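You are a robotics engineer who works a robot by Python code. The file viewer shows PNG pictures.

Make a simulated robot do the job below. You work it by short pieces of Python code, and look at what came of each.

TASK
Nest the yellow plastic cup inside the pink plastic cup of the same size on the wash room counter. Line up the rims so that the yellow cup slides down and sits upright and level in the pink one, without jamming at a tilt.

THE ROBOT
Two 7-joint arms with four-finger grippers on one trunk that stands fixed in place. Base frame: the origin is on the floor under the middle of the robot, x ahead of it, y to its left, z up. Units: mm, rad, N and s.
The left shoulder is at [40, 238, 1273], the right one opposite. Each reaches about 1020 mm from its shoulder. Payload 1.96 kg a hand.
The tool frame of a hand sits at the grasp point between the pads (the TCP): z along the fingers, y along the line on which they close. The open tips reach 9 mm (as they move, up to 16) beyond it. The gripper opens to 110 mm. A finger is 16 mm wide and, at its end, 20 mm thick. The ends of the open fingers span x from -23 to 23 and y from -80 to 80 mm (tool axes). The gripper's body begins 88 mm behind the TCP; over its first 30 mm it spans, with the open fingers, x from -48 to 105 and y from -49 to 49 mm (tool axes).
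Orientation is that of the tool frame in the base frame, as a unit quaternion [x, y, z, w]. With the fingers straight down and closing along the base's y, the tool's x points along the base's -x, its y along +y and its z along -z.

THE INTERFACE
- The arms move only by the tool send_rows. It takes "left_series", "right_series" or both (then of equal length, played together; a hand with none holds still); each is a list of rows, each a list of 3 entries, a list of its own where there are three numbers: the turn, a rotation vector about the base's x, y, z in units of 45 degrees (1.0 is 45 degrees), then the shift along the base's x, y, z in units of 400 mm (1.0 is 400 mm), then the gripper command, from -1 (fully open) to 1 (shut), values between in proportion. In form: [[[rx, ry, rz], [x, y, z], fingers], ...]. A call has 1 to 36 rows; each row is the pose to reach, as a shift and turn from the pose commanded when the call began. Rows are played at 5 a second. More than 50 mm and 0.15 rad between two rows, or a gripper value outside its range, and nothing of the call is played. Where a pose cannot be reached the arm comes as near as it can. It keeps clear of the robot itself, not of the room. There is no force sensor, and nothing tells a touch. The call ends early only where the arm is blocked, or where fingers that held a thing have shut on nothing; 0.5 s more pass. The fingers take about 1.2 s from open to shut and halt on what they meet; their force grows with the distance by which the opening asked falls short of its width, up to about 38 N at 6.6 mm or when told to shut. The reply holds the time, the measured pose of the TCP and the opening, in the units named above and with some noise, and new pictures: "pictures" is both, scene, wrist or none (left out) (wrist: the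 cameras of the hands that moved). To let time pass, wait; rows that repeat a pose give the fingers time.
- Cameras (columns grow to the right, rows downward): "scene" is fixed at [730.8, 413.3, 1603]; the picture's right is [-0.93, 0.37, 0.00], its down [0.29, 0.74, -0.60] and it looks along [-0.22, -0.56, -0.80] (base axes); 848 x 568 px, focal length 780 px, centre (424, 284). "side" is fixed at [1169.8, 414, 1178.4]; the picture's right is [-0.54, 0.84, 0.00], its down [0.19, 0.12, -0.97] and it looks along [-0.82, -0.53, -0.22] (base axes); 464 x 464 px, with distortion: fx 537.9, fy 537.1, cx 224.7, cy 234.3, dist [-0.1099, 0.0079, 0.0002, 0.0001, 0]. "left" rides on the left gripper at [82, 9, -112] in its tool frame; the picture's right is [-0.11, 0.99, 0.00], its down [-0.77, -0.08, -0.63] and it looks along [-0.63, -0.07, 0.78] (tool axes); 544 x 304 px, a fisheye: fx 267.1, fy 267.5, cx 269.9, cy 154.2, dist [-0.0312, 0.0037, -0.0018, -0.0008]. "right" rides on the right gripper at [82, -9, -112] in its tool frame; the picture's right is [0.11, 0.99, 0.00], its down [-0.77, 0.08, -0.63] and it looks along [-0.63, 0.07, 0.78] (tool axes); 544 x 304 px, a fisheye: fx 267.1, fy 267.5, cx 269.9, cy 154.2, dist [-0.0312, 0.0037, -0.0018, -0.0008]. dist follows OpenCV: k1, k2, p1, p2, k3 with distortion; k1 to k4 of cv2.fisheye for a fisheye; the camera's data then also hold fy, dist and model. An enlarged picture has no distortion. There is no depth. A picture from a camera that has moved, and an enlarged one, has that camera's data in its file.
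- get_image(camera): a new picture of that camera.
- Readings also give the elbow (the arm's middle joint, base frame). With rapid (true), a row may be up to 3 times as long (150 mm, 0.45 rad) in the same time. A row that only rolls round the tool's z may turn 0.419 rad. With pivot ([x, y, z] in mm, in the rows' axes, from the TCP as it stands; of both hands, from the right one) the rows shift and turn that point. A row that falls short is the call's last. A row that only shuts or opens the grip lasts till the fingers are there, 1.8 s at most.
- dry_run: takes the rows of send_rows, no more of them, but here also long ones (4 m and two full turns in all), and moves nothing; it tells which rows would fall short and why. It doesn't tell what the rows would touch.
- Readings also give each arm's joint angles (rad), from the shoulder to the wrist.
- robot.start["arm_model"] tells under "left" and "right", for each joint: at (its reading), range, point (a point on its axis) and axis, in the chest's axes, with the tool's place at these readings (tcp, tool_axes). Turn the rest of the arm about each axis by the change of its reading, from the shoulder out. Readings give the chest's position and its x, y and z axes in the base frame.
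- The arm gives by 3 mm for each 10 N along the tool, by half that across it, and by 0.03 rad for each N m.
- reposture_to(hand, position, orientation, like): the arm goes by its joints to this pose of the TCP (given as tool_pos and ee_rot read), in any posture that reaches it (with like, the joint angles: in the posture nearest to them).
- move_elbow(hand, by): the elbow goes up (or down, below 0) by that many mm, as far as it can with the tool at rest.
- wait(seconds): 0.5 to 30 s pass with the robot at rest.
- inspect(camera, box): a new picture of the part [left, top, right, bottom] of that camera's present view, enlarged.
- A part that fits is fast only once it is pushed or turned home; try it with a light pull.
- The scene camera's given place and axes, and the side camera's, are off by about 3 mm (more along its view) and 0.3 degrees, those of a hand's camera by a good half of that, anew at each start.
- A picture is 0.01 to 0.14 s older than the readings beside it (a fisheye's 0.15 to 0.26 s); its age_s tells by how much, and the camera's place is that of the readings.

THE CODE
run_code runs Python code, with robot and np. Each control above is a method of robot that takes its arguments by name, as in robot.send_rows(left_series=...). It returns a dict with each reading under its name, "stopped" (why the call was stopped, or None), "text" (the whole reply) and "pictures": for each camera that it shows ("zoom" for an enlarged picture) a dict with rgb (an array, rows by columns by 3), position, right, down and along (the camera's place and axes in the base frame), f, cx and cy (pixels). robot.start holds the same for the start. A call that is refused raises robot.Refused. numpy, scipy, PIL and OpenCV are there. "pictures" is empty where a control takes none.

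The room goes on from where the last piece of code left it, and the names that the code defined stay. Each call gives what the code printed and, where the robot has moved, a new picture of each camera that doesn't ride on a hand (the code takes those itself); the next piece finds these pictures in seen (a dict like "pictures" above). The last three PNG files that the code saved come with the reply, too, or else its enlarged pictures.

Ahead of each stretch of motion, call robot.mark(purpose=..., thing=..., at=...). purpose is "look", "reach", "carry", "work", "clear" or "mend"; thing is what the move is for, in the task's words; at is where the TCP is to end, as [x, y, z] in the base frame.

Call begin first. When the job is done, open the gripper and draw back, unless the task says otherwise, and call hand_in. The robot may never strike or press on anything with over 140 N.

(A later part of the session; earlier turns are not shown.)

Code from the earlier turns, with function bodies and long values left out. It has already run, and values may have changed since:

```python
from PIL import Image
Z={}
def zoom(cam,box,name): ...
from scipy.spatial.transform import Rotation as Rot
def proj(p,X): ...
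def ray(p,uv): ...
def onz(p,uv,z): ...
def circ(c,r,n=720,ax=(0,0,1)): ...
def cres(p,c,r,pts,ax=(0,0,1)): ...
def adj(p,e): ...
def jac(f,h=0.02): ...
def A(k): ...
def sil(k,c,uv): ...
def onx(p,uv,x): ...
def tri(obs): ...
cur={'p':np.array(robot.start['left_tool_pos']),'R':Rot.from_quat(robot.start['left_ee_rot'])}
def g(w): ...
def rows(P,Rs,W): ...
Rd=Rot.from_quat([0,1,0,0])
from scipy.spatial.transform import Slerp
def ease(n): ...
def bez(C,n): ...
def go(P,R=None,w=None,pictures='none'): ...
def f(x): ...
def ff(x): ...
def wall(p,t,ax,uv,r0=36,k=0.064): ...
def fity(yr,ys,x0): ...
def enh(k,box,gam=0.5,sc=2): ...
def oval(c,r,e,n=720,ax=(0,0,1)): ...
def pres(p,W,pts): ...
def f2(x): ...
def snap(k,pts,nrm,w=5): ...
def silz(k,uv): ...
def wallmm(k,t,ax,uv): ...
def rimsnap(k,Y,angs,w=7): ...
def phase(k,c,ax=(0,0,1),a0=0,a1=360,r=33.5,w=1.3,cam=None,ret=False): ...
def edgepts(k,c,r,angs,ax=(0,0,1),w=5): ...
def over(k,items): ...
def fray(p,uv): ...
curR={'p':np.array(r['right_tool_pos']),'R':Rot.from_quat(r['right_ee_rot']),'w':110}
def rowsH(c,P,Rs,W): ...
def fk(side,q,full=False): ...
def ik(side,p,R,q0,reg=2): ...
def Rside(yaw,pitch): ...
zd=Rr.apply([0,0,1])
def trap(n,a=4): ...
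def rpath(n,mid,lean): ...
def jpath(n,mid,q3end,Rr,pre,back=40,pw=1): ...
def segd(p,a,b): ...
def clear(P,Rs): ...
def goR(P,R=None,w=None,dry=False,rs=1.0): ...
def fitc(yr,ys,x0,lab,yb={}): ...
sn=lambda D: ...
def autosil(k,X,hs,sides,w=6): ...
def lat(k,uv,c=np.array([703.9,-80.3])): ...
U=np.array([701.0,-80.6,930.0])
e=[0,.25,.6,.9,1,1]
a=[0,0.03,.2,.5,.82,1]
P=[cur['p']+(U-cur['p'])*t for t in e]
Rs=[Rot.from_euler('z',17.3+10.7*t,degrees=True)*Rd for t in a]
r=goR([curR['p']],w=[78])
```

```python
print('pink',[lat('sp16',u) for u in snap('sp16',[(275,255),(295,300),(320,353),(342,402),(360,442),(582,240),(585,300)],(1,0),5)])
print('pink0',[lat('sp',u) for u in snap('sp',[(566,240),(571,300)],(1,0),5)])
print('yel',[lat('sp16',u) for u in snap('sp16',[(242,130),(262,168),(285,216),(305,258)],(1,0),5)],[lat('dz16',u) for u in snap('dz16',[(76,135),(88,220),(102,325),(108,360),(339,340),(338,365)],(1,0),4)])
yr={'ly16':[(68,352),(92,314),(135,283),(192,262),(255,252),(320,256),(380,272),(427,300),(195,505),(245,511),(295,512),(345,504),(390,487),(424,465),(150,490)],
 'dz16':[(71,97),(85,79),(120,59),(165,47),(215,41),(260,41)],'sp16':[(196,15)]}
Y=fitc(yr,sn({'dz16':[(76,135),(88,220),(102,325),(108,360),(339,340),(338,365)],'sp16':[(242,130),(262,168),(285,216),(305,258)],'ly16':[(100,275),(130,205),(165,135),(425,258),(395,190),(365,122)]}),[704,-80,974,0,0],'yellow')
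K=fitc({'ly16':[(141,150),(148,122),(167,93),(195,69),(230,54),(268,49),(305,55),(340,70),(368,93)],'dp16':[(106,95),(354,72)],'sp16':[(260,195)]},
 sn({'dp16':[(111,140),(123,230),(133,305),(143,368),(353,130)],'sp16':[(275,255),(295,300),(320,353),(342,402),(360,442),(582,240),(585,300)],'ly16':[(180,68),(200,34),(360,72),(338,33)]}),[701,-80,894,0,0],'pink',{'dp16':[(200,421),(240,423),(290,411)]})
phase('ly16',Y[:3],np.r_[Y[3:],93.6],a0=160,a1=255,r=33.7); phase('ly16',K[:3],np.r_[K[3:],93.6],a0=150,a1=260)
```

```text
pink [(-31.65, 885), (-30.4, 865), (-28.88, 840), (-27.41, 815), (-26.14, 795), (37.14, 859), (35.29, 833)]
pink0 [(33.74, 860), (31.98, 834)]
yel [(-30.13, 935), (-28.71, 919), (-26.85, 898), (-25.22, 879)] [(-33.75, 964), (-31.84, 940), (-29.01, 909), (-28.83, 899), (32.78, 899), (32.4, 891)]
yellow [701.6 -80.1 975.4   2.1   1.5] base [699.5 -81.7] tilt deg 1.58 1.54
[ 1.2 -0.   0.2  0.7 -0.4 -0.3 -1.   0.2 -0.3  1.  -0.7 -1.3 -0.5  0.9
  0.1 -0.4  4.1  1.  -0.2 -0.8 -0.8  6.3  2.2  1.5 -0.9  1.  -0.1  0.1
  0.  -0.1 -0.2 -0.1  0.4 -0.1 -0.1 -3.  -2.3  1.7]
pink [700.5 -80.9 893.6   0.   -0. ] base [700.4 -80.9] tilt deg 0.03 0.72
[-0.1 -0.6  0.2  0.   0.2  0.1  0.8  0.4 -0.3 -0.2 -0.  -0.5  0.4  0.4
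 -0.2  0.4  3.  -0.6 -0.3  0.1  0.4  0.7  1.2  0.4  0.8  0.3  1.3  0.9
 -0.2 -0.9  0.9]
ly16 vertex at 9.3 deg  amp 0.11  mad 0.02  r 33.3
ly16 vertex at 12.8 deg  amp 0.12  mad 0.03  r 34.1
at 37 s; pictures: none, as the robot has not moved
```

```python
D=cur['p']+[0,0,-17.5]
RN=Rot.from_euler('z',3.5,degrees=True)*Rot.from_rotvec(np.array([1.5,-2.1,0])/93.6)*cur['R']
robot.mark(purpose='carry',thing='yellow plastic cup',at=D.tolist())
n=8; P=bez([cur['p'],D],n); Rs=Slerp([0,1],Rot.concatenate([cur['R'],RN]))(np.clip(np.arange(1,n+1)/3,0,1))
r=robot.send_rows(left_series=rowsH(cur,P,[Rs[i] for i in range(n)],[52]*n),pictures='none'); cur.update(p=D,R=RN); print(D,r['text'])
if r['stopped']: cur.update(p=np.array(r['left_tool_pos']),R=Rot.from_quat(r['left_ee_rot']))
zoom('right',[170,0,370,200],'rp17'); zoom('side',[55,315,155,415],'dp17')
zoom('scene',[225,285,345,405],'sp17'); zoom('left',[175,40,365,260],'ly17'); zoom('side',[58,258,153,353],'dz17')
```

```text
[701.  -80.6 912.5] time_s: 38.5
left_tool_pos: [702.6, -80.7, 915.0]
left_ee_rot: [-0.271, 0.962, 0.005, 0.011]
left_grip_width: 56.3
left_joint angles: [1.354, -0.079, -1.517, 0.852, -2.363, 1.791, -2.215]
left_elbow: [466.0, 168.4, 1180.0]
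right_tool_pos: [709.7, -80.2, 854.1]
right_ee_rot: [0.765, -0.021, 0.644, 0.017]
right_grip_width: 79.3
right_joint angles: [0.579, 0.319, -1.119, 1.557, -0.377, -1.265, -1.302]
right_elbow: [285.2, -347.3, 921.1]
left joints allow a turn about the tool's z of: [0.873, -5.411]
chest position: [-1.0, -0.5, 1272.8]
chest axes: [[1.0, 0.0, 0.0002], [0.0, 1.0, 0.0], [-0.0002, 0.0, 1.0]]
rp17 {'position': array([613.6, -67.2, 953.6]), 'right': array([-0.0359, -0.9941,  0.1026]), 'down': array([-0.7557, -0.0403, -0.6537]), 'along': array([ 0.654 , -0.101 , -0.7497]), 'f': 596.2, 'cx': 271.5, 'cy': 426.9, 'age_s': 0.215} (544, 544, 3)
dp17 {'position': array([1169.8,  414. , 1178.4]), 'right': array([-0.543 ,  0.8397,  0.    ]), 'down': array([ 0.1874,  0.1212, -0.9748]), 'along': array([-0.8186, -0.5293, -0.2231]), 'f': 2394.5, 'cx': 774.8, 'cy': -361.4, 'age_s': 0.04} (464, 464, 3)
sp17 {'position': array([ 730.8,  413.3, 1603. ]), 'right': array([-0.9296,  0.3687,  0.    ]), 'down': array([ 0.2941,  0.7415, -0.603 ]), 'along': array([-0.2223, -0.5606, -0.7977]), 'f': 3693.3, 'cx': 1081.9, 'cy': -4.7, 'age_s': 0.015} (568, 848, 3)
ly17 {'position': array([ 625.1, -117.7, 1025. ]), 'right': array([-0.4287,  0.9034,  0.0072]), 'down': array([0.6892, 0.3218, 0.6491]), 'along': array([ 0.5841,  0.2833, -0.7606]), 'f': 588.1, 'cx': 271.5, 'cy': 283.9, 'age_s': 0.176} (544, 544, 3)
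dz17 {'position': array([1169.8,  414. , 1178.4]), 'right': array([-0.543 ,  0.8397,  0.    ]), 'down': array([ 0.1874,  0.1212, -0.9748]), 'along': array([-0.8186, -0.5293, -0.2231]), 'f': 2557.4, 'cx': 805.8, 'cy': -111.8, 'age_s': 0.04} (464, 464, 3)
at 39 s; pictures: scene, side, sp17.png, ly17.png, dz17.png
```

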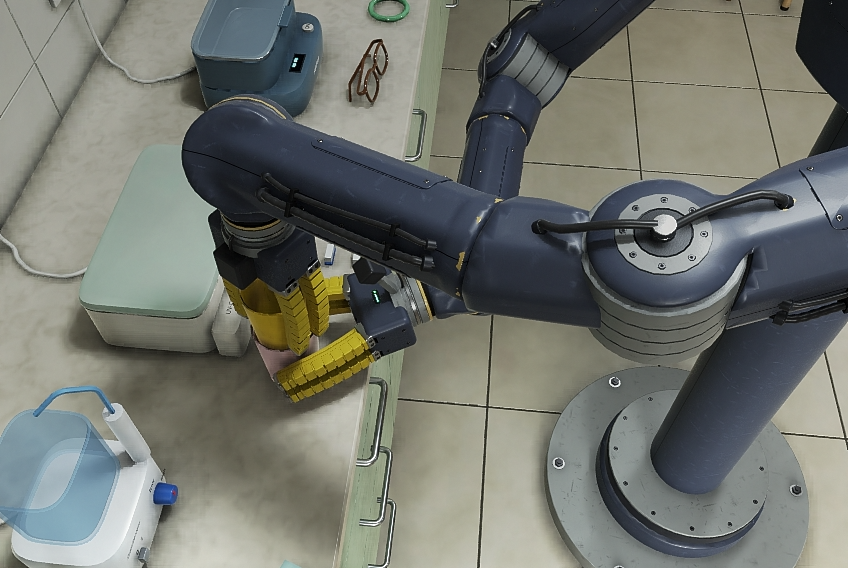

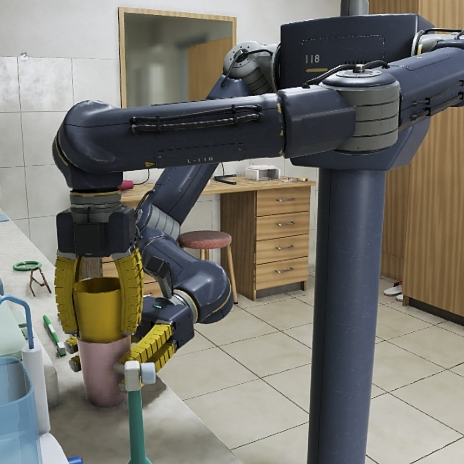

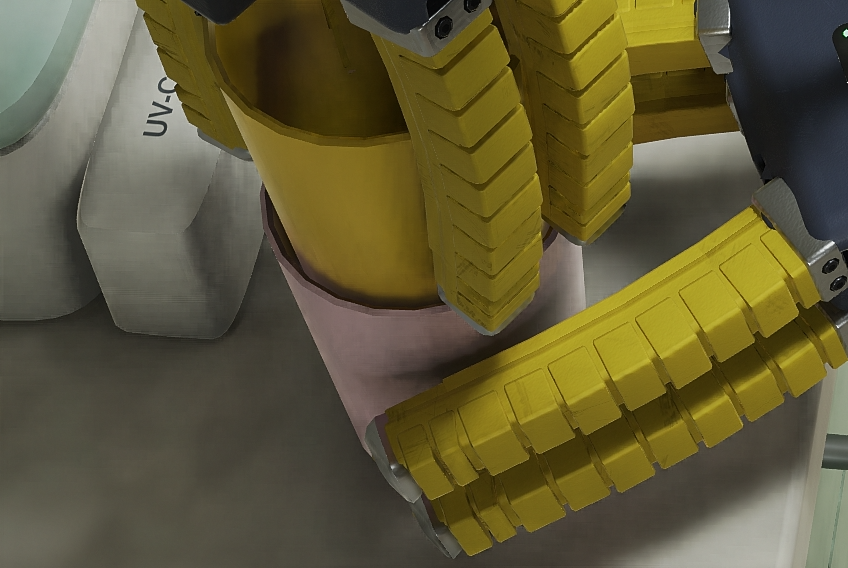

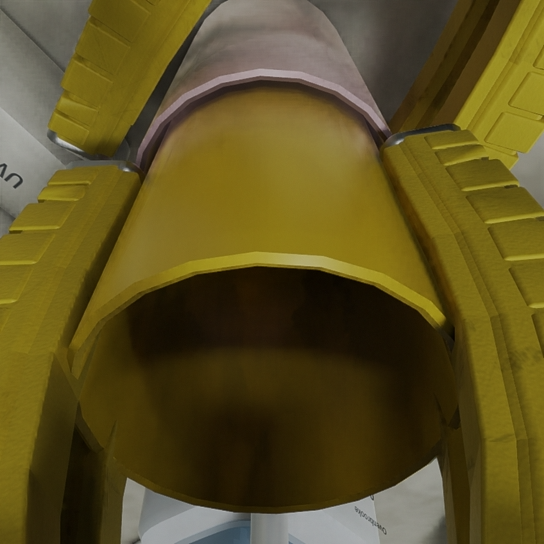

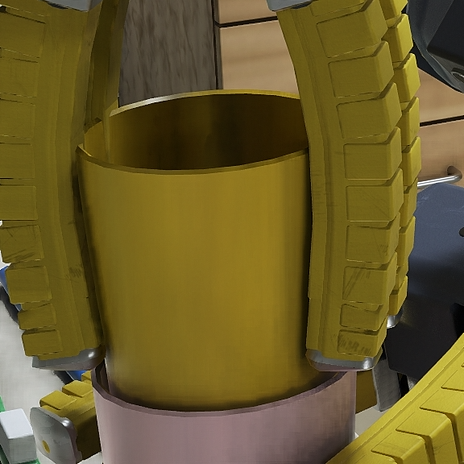

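```python
yr={'ly17':[(68,352),(92,314),(135,283),(192,262),(255,252),(320,256),(380,272),(427,300),(195,505),(245,511),(295,512),(345,504),(390,487),(424,465),(150,490)],
 'dz17':[(76,145),(88,127),(125,106),(170,95),(215,89),(265,89)]}
Y=fitc(yr,sn({'dz17':[(81,180),(92,260),(106,370),(108,382)],'sp17':[(232,118),(250,153),(268,192),(290,236)],'ly17':[(100,275),(130,205),(165,135),(425,258),(395,190),(368,130)]}),[701,-80,960,0,0],'yellow')
print('pink',[lat('sp17',u) for u in snap('sp17',[(275,255),(295,300),(320,353),(342,402),(360,442)],(1,0),5)],[lat('dp17',u) for u in snap('dp17',[(111,140),(123,230),(133,305),(143,368)],(1,0),5)])
print('yel',[lat('sp17',u) for u in snap('sp17',[(232,118),(250,153),(268,192),(290,236)],(1,0),5)],[lat('dz17',u) for u in snap('dz17',[(81,180),(92,260),(106,370),(108,382)],(1,0),4)])
Image.fromarray(Z['rp17']['rgb']).save('rp17.png'); Image.fromarray(Z['dp17']['rgb']).save('dp17.png')
```

```text
yellow [701.4 -80.4 961.9   0.9   0.3] base [700.5 -80.7] tilt deg 0.57 1.86
[ 1.2 -0.2  0.   0.5 -0.4  0.  -0.2  1.7 -0.5  0.8 -0.7 -1.   0.1  2.
 -0.1  1.1  4.1  0.9  0.5 -0.3 -0.2  1.9 -3.9  1.2  1.2 -2.2 -1.6 -1.4
 -1.1  0.2 -0.5 -4.5 -4.8 -4.1 -0.3]
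pink [(-31.86, 885), (-30.45, 865), (-28.88, 840), (-27.24, 815), (-25.91, 795)] [(-32.86, 881), (-30.92, 852), (-28.66, 828), (-27.85, 807)]
yel [(-31.22, 940), (-30.3, 926), (-29.15, 909), (-27.81, 890)] [(-33.71, 951), (-30.47, 928), (-29.73, 896), (-29.48, 893)]
at 39 s; pictures: rp17.png, dp17.png
```

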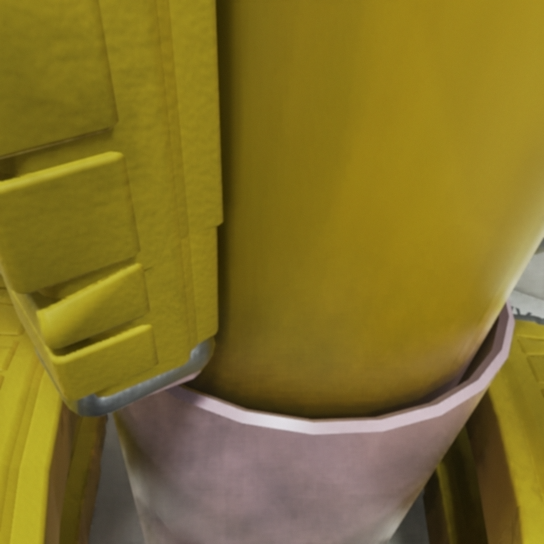

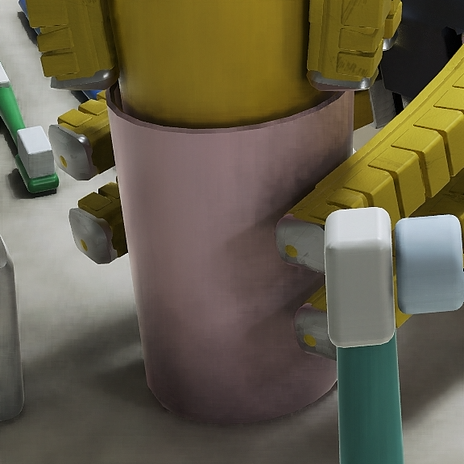

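```python
LE=cur['p']+[-25,35,150]; RE=curR['p']-150*zd
robot.mark(purpose='clear',thing='yellow plastic cup',at=LE.tolist())
r=go([cur['p'].copy()],w=[96])
n=10
PL=bez([cur['p'],cur['p']+[0,0,80],cur['p']+[0,0,120],LE],n); PR=bez([curR['p'],RE],n)
WL=list(np.linspace(100,110,4))+[110]*6; WR=[88,88,88,88,95,103,110,110,110,110]
a=dict(left_series=rowsH(cur,PL,[cur['R']]*n,WL),right_series=rowsH(curR,PR,[curR['R']]*n,WR))
t=robot.dry_run(**a)['text']; print(t); assert t.startswith('every')
r=robot.send_rows(**a,pictures='none'); cur.update(p=LE,w=110); curR.update(p=RE,w=110); print(r['text'])
zoom('scene',[215,265,350,400],'sf'); zoom('side',[35,272,175,412],'df'); zoom('left',[130,20,310,200],'lf')
```

```text
None {'time_s': 39.5, 'left_tool_pos': [701.8, -80.1, 913.1], 'left_ee_rot': [-0.271, 0.963, 0.005, 0.011], 'left_grip_width': 96.4, 'left_joint angles': [1.351, -0.075, -1.518, 0.859, -2.365, 1.787, -2.21], 'left_elbow': [469.4, 170.1, 1177.5], "left joints allow a turn about the tool's z of": [0.873, -5.411]}
every row is in reach
time_s: 42.0
left_tool_pos: [676.9, -44.4, 1060.9]
left_ee_rot: [-0.271, 0.963, 0.005, 0.014]
left_grip_width: 110.2
left_joint angles: [1.559, 0.077, -1.499, 1.168, -2.3, 2.004, -2.171]
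left_elbow: [485.4, 239.5, 1268.0]
right_tool_pos: [561.9, -74.5, 879.9]
right_ee_rot: [0.765, -0.021, 0.643, 0.016]
right_grip_width: 110.1
right_joint angles: [0.349, 0.382, -1.115, 1.977, -0.384, -1.539, -1.375]
right_elbow: [199.3, -375.5, 882.5]
left joints allow a turn about the tool's z of: [0.873, -5.411]
right joints allow a turn about the tool's z of: [2.967, -3.316]
chest position: [-0.7, -0.5, 1272.8]
chest axes: [[1.0, 0.0, 0.0], [0.0, 1.0, 0.0], [0.0, 0.0, 1.0]]
sf {'position': array([ 730.8,  413.3, 1603. ]), 'right': array([-0.9296,  0.3687,  0.    ]), 'down': array([ 0.2941,  0.7415, -0.603 ]), 'along': array([-0.2223, -0.5606, -0.7977]), 'f': 3283.0, 'cx': 1019.3, 'cy': 79.9, 'age_s': 0.031} (568, 848, 3)
df {'position': array([1169.8,  414. , 1178.4]), 'right': array([-0.543 ,  0.8397,  0.    ]), 'down': array([ 0.1874,  0.1212, -0.9748]), 'along': array([-0.8186, -0.5293, -0.2231]), 'f': 1719.8, 'cx': 623.2, 'cy': -120.8, 'age_s': 0.023} (464, 464, 3)
lf {'position': array([ 600.4,  -82.4, 1170.5]), 'right': array([-0.4274,  0.9041,  0.0059]), 'down': array([0.6882, 0.3211, 0.6506]), 'along': array([ 0.5862,  0.2821, -0.7594]), 'f': 661.1, 'cx': 433.2, 'cy': 415.6, 'age_s': 0.159} (544, 544, 3)
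at 42 s; pictures: scene, side, sf.png, df.png, lf.png
```

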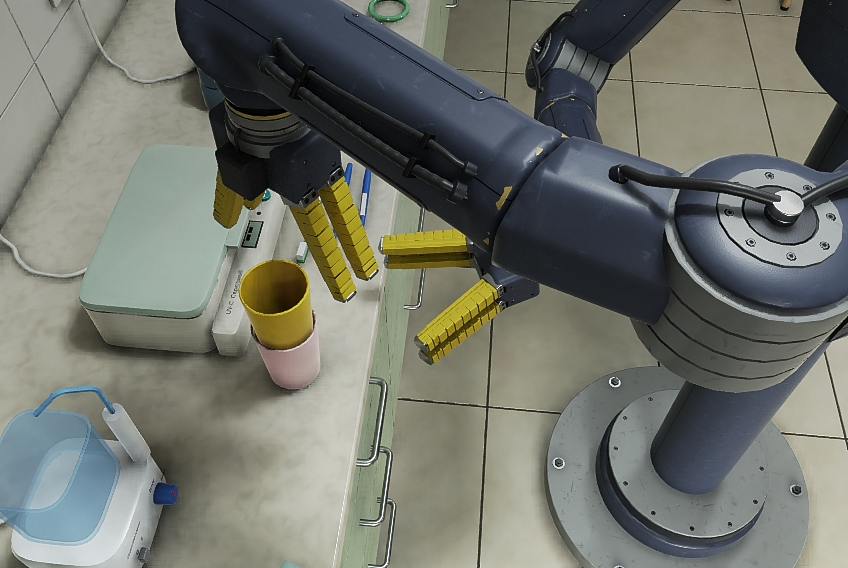

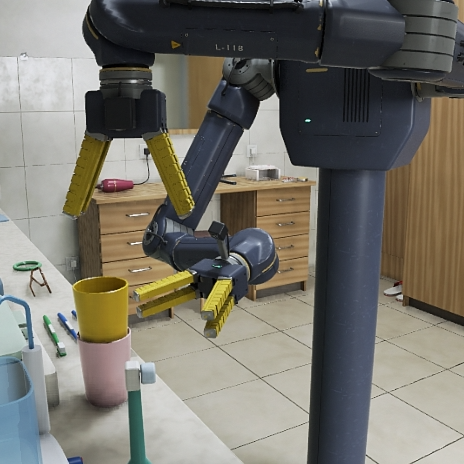

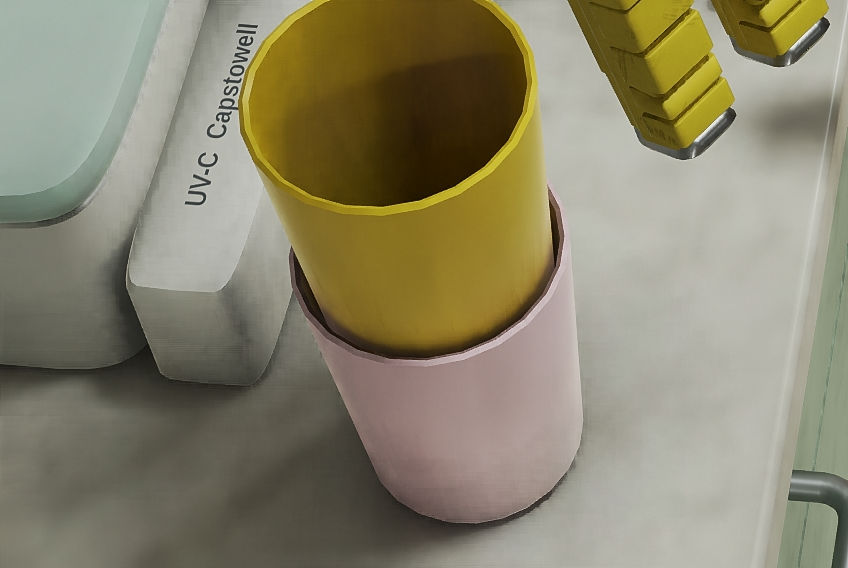

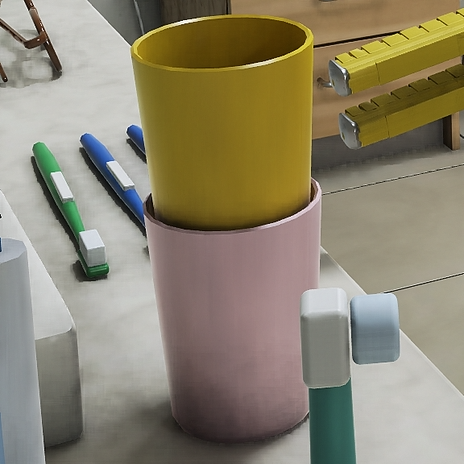

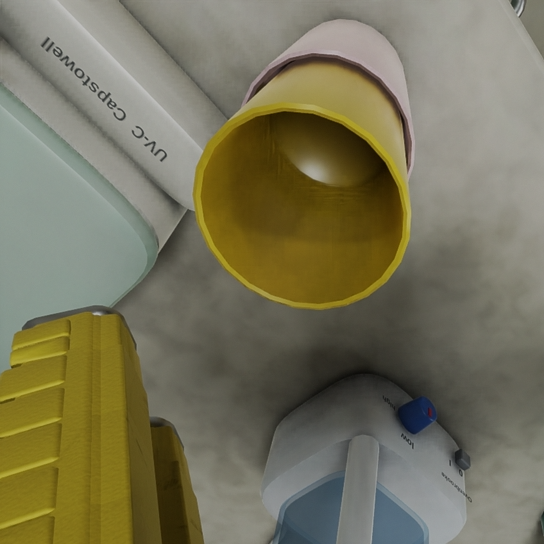

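```python
Y=fitc({'sf':[(239,110),(243,72),(262,30),(538,75),(532,45),(517,17),(385,214),(340,213),(430,206)],'df':[(131,49),(313,36),(230,15),(180,22),(280,17)]},
 sn({'sf':[(258,170),(275,212),(292,248),(315,298),(542,130),(547,178),(552,235)],'df':[(135,80),(143,135),(151,190),(313,65),(312,120),(310,170)]}),[701,-80,961,0,0],'yellow')
K=fitc({'sf':[(290,268),(569,232),(563,205),(430,365),(390,363)],'df':[(144,208),(321,192)]},
 sn({'sf':[(312,335),(345,410),(372,466),(574,295),(579,360),(582,410)],'df':[(149,250),(160,325),(170,395),(321,225),(319,275)]}),[700.5,-81,894,0,0],'pink',{'sf':[(420,515),(470,523),(510,515),(550,490)],'df':[(210,439),(245,442),(280,434)]})
print('depth',round(93.6-(Y[2]-K[2]),1))
```

```text
yellow [700.5 -81.3 961.6   0.1   0. ] base [700.4 -81.3] tilt deg 0.05 1.97
[ 0.5 -2.3 -7.8 -1.3 -2.4 -4.5  0.1 -1.1 -0.8 -0.3  0.5  0.2  0.6 -0.3
  0.6  0.2  2.7  0.5  0.1  0.4  1.1  0.9  0.8 -1.7 -0.2  0.1  0.3]
pink [700.1 -81.2 893.9  -0.2   0.3] base [700.3 -81.5] tilt deg 0.21 0.98
[-0.1 -0.1  0.1 -0.1  0.6  0.9  0.1  1.3  0.9  0.4  0.5  0.7  1.   0.5
 -0.5 -1.9  0.5 -1.2 -0.8  0.7  0.7  1.   0.8 -1.9 -2.4]
depth 25.9
at 42 s; pictures: none, as the robot has not moved
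```

Request:
hand_in()

```text
Handed in.
```

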